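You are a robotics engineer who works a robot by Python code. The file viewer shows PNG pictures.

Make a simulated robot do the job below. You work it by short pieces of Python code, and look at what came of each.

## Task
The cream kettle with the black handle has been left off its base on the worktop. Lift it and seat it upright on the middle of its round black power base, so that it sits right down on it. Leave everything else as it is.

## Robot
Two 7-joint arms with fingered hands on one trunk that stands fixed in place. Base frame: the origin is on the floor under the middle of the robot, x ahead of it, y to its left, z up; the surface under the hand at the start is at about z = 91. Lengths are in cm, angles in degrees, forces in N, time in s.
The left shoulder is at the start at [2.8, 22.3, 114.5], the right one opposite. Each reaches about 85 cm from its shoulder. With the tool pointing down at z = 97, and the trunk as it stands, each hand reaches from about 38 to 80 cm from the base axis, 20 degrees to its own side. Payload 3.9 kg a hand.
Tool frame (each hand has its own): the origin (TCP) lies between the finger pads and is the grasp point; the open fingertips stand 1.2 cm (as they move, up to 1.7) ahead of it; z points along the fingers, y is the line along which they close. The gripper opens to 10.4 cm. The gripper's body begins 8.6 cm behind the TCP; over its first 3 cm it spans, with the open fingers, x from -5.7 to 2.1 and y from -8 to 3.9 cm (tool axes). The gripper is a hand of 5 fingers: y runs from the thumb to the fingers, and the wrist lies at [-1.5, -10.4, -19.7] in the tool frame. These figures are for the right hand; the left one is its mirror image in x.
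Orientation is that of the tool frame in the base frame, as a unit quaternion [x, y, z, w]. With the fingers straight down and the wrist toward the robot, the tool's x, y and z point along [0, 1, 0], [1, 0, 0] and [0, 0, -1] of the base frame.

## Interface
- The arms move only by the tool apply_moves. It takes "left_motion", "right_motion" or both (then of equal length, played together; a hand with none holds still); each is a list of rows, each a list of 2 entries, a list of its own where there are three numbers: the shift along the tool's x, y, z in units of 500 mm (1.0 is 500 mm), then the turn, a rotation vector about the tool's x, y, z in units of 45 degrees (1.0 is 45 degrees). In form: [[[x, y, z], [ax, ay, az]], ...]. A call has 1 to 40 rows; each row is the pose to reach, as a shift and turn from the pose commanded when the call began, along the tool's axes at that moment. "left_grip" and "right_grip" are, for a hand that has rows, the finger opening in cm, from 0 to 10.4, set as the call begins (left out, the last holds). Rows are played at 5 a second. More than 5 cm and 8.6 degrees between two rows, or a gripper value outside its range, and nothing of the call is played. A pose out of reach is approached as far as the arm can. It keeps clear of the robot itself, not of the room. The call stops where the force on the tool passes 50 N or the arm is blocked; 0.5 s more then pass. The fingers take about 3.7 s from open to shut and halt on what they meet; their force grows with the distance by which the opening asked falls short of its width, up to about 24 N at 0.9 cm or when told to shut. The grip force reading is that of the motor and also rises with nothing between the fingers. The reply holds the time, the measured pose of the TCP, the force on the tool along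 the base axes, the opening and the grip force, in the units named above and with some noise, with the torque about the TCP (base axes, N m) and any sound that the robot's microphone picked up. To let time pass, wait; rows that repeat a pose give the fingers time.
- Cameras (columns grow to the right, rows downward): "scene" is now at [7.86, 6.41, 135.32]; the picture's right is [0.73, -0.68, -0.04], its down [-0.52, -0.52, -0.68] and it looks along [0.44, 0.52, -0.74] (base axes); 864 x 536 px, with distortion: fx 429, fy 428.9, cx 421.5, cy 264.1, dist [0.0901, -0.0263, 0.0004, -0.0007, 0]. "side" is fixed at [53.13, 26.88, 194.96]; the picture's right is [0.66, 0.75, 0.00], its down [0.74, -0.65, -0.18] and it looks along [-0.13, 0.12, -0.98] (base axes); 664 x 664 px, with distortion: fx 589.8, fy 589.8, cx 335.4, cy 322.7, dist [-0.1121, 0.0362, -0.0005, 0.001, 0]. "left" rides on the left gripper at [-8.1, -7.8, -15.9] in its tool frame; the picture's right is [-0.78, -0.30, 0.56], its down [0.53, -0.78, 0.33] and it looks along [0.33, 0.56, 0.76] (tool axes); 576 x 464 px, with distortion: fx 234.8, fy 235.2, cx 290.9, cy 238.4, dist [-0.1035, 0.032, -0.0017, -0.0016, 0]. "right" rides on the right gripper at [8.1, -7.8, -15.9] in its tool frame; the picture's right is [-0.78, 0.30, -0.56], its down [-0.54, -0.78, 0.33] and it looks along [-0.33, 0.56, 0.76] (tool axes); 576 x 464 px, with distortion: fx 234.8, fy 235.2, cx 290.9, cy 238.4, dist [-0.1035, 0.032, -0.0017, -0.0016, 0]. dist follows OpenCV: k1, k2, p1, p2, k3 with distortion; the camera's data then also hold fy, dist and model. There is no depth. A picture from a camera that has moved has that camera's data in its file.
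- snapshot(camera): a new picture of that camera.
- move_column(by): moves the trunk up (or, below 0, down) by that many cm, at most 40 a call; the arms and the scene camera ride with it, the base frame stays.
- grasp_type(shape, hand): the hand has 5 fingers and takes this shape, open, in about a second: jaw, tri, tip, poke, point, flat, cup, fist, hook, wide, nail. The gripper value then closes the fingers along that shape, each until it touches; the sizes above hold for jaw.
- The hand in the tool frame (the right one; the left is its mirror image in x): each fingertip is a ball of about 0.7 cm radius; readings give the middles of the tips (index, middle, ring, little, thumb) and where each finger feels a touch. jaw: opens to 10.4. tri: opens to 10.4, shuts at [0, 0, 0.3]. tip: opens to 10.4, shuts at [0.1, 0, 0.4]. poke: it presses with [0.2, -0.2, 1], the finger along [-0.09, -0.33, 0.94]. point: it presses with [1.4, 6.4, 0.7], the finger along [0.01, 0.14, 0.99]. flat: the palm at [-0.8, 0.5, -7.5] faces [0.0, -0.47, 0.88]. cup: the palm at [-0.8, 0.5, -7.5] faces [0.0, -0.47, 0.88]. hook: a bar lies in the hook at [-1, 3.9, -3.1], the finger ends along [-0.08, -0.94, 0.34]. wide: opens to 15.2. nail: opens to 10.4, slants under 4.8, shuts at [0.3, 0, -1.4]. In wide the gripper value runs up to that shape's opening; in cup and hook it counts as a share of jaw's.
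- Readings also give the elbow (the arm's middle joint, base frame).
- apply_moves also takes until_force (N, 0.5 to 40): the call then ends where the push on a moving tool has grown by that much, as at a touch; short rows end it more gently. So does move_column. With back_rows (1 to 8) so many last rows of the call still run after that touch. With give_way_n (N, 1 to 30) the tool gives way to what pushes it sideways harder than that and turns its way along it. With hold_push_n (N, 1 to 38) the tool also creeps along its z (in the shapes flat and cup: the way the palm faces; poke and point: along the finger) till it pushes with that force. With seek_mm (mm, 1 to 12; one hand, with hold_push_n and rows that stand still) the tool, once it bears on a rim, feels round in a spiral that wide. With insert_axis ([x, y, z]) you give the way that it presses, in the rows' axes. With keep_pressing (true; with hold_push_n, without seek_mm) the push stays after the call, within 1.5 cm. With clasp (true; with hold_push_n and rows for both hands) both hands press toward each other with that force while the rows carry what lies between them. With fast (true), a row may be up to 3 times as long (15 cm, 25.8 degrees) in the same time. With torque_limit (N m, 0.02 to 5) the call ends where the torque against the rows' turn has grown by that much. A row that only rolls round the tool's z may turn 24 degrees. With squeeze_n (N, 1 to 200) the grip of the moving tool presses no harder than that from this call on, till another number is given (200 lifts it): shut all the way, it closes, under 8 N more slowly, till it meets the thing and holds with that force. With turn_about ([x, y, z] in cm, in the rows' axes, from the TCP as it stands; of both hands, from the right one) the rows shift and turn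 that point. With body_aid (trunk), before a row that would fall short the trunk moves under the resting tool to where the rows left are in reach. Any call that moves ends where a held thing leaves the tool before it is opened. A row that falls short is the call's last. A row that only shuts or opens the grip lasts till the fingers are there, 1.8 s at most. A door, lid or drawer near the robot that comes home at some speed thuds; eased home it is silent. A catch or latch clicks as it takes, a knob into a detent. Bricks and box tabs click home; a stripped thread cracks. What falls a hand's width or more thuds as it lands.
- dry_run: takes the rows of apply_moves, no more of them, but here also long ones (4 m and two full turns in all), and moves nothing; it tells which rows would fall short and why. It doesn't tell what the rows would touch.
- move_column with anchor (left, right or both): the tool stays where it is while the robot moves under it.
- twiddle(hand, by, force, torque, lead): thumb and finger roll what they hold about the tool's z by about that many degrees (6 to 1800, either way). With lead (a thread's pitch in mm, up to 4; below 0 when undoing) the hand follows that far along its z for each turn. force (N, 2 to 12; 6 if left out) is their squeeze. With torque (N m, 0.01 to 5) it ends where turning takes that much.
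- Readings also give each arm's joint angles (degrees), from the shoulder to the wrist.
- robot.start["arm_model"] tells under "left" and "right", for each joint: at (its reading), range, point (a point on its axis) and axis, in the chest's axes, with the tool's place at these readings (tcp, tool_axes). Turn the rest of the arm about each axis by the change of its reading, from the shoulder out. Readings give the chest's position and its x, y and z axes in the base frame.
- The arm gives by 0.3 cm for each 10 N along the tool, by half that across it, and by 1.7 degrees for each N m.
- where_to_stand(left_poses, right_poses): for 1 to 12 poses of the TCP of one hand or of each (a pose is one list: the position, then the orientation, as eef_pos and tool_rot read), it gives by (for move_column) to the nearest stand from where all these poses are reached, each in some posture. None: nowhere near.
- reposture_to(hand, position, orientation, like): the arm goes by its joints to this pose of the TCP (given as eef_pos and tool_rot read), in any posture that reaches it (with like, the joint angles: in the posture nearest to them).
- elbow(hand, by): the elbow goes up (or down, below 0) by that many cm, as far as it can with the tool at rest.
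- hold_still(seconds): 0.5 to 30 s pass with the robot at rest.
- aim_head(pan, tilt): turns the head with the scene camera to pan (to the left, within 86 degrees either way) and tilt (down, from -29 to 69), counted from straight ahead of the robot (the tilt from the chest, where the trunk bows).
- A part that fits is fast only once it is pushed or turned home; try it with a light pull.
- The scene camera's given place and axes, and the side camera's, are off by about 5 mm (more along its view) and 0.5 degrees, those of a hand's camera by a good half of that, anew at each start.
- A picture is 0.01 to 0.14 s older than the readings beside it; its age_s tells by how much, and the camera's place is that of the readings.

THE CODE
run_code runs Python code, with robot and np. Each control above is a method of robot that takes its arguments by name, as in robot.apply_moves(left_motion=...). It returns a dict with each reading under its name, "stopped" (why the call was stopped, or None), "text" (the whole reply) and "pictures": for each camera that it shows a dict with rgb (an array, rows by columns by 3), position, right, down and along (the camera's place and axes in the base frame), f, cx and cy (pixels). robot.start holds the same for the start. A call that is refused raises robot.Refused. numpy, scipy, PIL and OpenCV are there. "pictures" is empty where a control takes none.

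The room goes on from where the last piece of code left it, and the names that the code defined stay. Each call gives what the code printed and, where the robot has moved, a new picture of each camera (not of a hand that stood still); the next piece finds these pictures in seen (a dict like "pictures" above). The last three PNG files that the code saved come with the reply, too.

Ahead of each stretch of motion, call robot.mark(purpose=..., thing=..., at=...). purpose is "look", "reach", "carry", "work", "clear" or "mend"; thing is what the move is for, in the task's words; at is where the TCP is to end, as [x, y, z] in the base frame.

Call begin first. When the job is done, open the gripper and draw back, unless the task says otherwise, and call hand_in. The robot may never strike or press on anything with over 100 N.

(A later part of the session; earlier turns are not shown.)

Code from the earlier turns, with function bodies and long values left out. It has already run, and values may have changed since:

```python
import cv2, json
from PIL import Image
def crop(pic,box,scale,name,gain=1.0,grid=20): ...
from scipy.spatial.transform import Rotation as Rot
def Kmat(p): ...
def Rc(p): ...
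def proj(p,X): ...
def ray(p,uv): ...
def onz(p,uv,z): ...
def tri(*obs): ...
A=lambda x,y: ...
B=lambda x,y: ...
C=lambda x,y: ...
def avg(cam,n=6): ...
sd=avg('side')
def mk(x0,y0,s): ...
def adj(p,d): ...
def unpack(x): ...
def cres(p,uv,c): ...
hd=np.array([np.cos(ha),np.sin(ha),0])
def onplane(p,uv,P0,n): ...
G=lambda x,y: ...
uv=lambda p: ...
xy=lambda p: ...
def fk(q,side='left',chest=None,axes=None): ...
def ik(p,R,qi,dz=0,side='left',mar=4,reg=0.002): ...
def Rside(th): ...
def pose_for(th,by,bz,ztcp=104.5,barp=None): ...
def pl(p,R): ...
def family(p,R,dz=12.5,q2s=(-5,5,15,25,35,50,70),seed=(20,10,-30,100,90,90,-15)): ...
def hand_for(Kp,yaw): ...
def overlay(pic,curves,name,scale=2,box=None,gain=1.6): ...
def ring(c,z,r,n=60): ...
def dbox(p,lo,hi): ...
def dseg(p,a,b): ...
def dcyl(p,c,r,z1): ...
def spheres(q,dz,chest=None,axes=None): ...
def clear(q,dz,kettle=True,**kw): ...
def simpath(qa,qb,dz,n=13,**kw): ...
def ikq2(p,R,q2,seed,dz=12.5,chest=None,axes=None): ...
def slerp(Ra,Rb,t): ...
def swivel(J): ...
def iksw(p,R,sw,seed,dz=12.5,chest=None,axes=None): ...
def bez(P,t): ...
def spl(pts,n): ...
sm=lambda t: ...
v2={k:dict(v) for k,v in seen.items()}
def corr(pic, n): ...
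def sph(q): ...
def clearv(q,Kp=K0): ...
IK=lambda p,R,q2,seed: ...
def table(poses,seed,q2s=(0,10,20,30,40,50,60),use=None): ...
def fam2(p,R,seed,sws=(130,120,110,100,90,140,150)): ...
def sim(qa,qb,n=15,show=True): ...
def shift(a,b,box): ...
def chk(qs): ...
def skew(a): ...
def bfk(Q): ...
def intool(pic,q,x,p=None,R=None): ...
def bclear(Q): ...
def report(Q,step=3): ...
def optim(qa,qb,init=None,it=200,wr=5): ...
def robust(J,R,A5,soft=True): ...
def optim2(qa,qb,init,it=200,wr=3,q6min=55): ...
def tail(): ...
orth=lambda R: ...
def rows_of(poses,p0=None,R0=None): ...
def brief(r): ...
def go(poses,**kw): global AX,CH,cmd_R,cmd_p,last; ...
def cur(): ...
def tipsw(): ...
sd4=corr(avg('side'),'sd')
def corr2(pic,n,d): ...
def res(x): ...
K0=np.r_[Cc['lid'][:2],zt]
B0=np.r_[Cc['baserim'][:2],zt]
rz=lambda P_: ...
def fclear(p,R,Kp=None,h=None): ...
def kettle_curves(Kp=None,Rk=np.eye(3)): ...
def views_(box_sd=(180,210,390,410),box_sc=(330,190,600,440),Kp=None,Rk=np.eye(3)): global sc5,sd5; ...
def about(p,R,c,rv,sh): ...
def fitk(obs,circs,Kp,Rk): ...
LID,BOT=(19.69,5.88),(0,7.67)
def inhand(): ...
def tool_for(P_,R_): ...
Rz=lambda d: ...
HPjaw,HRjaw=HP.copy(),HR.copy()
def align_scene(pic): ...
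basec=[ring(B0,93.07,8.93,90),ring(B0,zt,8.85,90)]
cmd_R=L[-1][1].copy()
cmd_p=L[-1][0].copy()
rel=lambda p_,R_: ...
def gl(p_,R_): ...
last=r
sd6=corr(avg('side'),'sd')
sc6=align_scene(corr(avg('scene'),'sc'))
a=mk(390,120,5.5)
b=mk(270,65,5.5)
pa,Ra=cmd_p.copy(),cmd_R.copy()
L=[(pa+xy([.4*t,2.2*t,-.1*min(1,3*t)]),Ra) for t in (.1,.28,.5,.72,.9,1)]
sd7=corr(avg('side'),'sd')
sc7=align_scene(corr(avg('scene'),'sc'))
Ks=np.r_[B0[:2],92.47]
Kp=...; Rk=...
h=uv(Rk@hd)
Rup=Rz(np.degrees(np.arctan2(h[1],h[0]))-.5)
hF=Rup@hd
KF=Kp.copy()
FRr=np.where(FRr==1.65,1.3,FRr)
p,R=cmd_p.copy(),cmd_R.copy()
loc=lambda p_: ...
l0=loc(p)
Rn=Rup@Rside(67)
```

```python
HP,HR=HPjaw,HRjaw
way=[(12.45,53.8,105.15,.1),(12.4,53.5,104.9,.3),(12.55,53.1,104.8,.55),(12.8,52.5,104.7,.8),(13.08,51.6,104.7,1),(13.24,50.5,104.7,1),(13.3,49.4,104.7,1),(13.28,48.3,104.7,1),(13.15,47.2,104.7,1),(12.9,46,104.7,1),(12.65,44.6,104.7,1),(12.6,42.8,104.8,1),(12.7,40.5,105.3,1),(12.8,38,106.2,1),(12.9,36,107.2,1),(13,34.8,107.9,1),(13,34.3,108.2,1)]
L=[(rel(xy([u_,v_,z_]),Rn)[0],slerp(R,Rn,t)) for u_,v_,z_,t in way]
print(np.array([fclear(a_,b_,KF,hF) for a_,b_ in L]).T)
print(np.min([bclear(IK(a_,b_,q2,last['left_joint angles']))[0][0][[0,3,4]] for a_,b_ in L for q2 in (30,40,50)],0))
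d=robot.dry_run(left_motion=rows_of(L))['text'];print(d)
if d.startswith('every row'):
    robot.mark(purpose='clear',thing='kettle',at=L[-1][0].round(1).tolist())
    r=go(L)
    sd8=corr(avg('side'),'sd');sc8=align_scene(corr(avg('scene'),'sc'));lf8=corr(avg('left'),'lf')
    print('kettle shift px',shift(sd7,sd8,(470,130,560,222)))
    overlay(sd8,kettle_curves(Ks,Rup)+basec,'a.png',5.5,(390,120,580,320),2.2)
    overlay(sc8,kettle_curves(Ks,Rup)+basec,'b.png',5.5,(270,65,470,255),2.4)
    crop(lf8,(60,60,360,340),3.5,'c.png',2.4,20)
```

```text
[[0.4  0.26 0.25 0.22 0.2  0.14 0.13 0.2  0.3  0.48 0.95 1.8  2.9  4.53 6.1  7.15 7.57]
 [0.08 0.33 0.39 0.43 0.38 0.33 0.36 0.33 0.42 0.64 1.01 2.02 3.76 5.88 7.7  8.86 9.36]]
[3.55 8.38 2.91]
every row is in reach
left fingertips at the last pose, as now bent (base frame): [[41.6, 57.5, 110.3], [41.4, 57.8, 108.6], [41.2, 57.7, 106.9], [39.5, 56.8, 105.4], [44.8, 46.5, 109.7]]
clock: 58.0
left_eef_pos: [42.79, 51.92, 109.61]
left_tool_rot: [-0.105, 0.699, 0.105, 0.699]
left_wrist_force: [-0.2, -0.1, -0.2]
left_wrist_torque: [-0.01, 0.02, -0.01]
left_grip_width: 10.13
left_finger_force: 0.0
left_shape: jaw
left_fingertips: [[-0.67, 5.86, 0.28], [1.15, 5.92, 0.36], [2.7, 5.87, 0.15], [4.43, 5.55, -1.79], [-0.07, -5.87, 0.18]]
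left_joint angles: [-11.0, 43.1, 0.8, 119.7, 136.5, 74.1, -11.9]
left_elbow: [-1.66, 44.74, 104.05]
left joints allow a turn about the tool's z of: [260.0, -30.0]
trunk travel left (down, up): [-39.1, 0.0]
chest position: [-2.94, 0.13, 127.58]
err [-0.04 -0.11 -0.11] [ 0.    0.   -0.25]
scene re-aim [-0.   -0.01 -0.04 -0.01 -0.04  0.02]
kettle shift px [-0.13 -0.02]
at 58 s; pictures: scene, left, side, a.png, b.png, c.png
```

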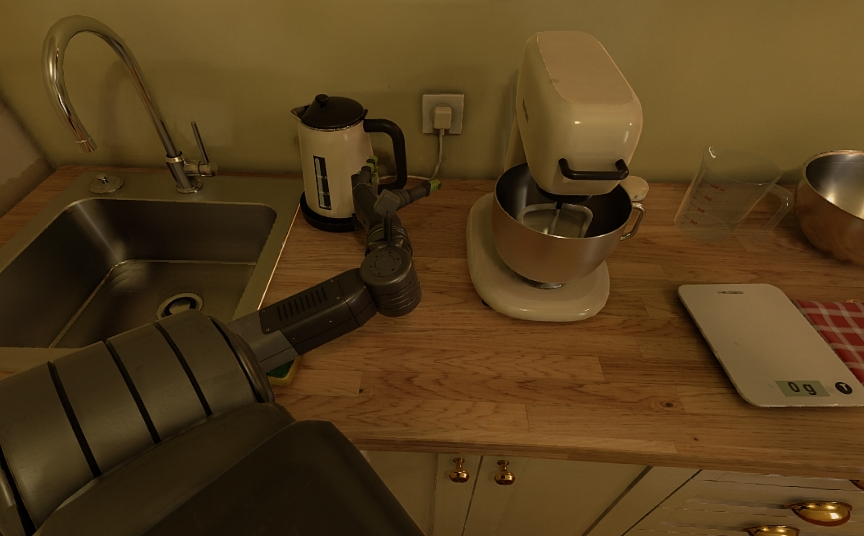

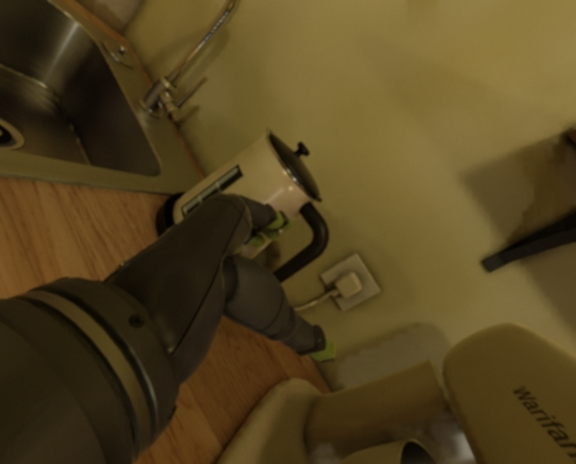

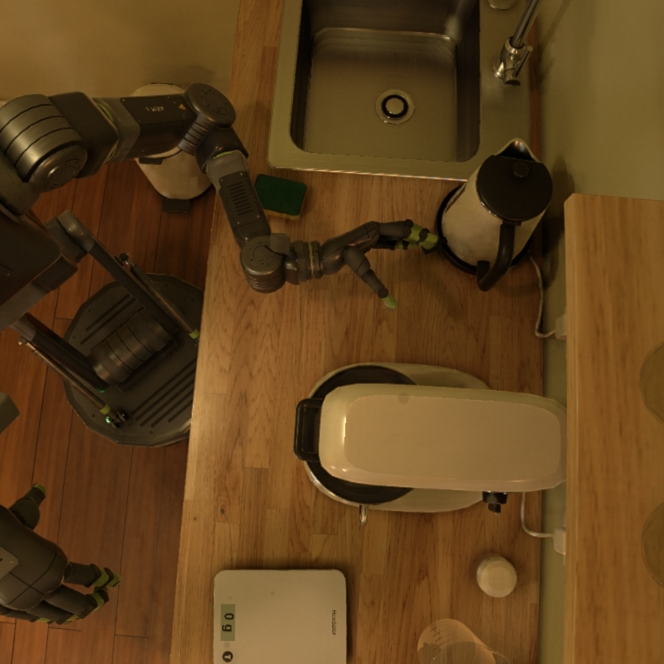

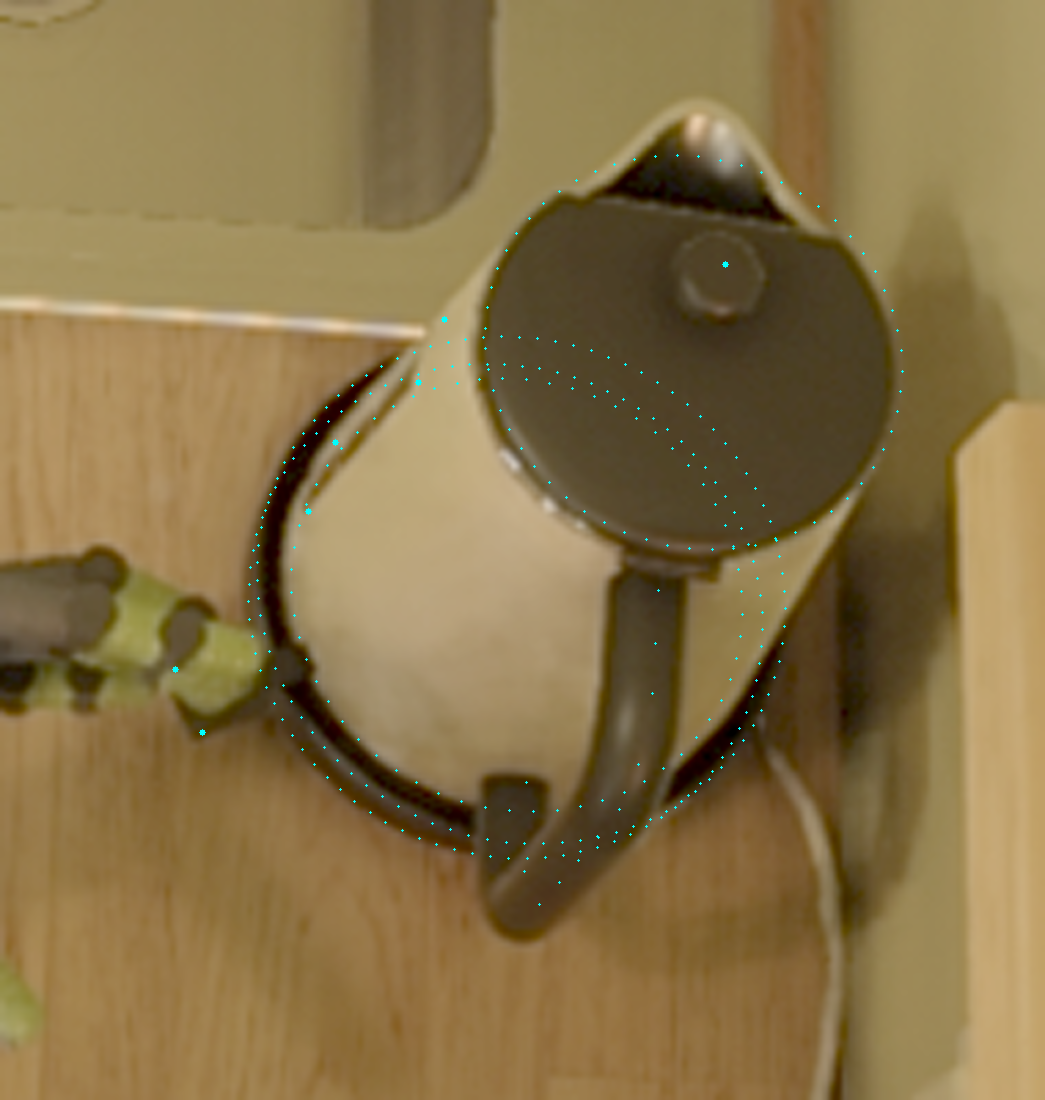

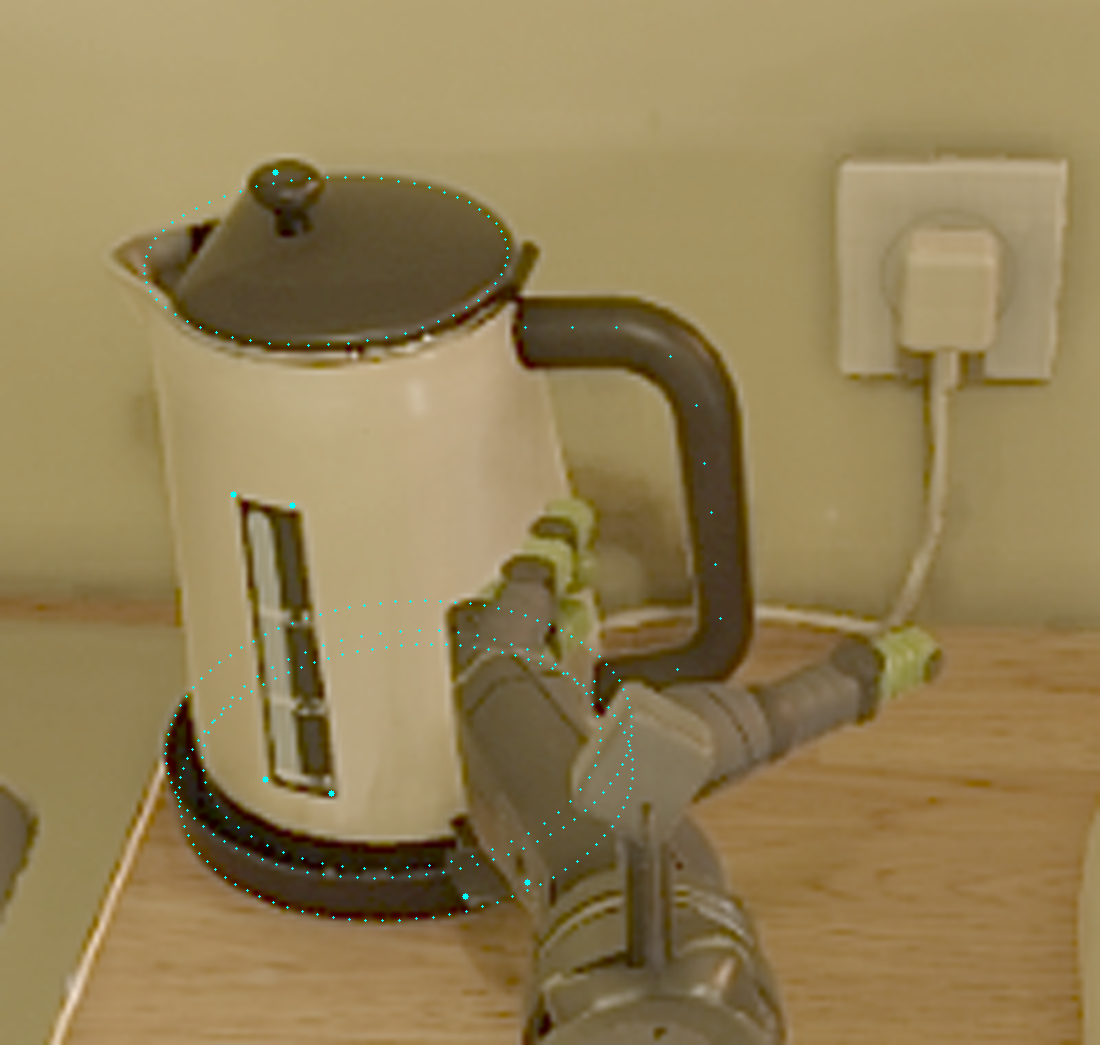

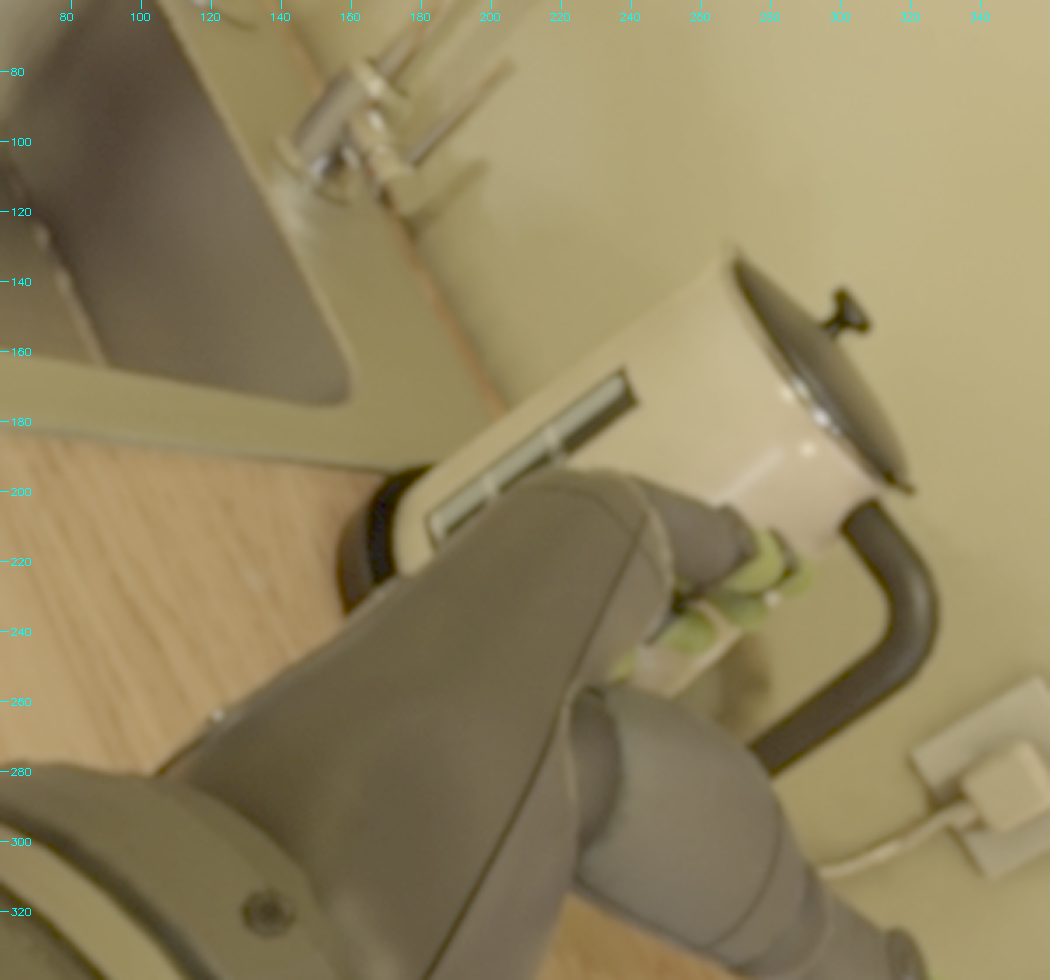

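```python
for n,bx in {'mixer':(295,385,546,520),'scale':(205,560,355,664),'timer':(465,545,530,610),'jug':(410,610,520,664),'tap':(485,0,545,95)}.items():print(n,shift(sd,sd8,bx))
print('sponge',shift(v2['side'],sd8,(262,184,312,228)))
```

```text
mixer [-0.04  0.47]
scale [-0.02 -0.02]
timer [ 0.01 -0.02]
jug [-0. -0.]
tap [-0.07 -0.21]
sponge [0.12 1.09]
at 58 s; pictures: none, as the robot has not moved
```

```python
f=lambda p,b,s:cv2.resize((255*(p['rgb'][b[1]:b[3],b[0]:b[2]]/255)**.55).astype(np.uint8),None,fx=s,fy=s,interpolation=cv2.INTER_CUBIC)
Image.fromarray(np.vstack([np.hstack([f(sd4,(240,160,320,230),7),f(sd8,(240,160,320,230),7)]),np.hstack([f(sd4,(290,350,570,540),2),f(sd8,(290,350,570,540),2)])])).save('a.png')
```

```text
at 58 s; pictures: a.png
```

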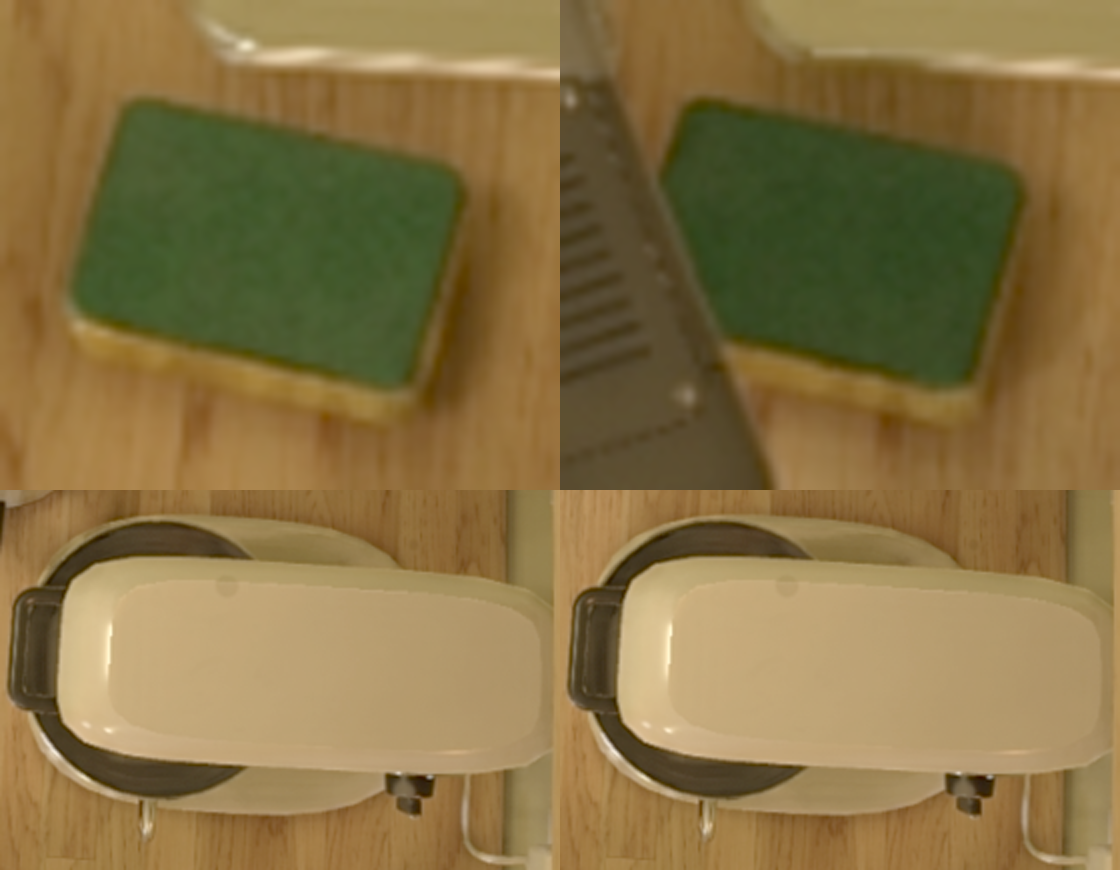

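Request:
hand_in()

```text
Handed in.
```

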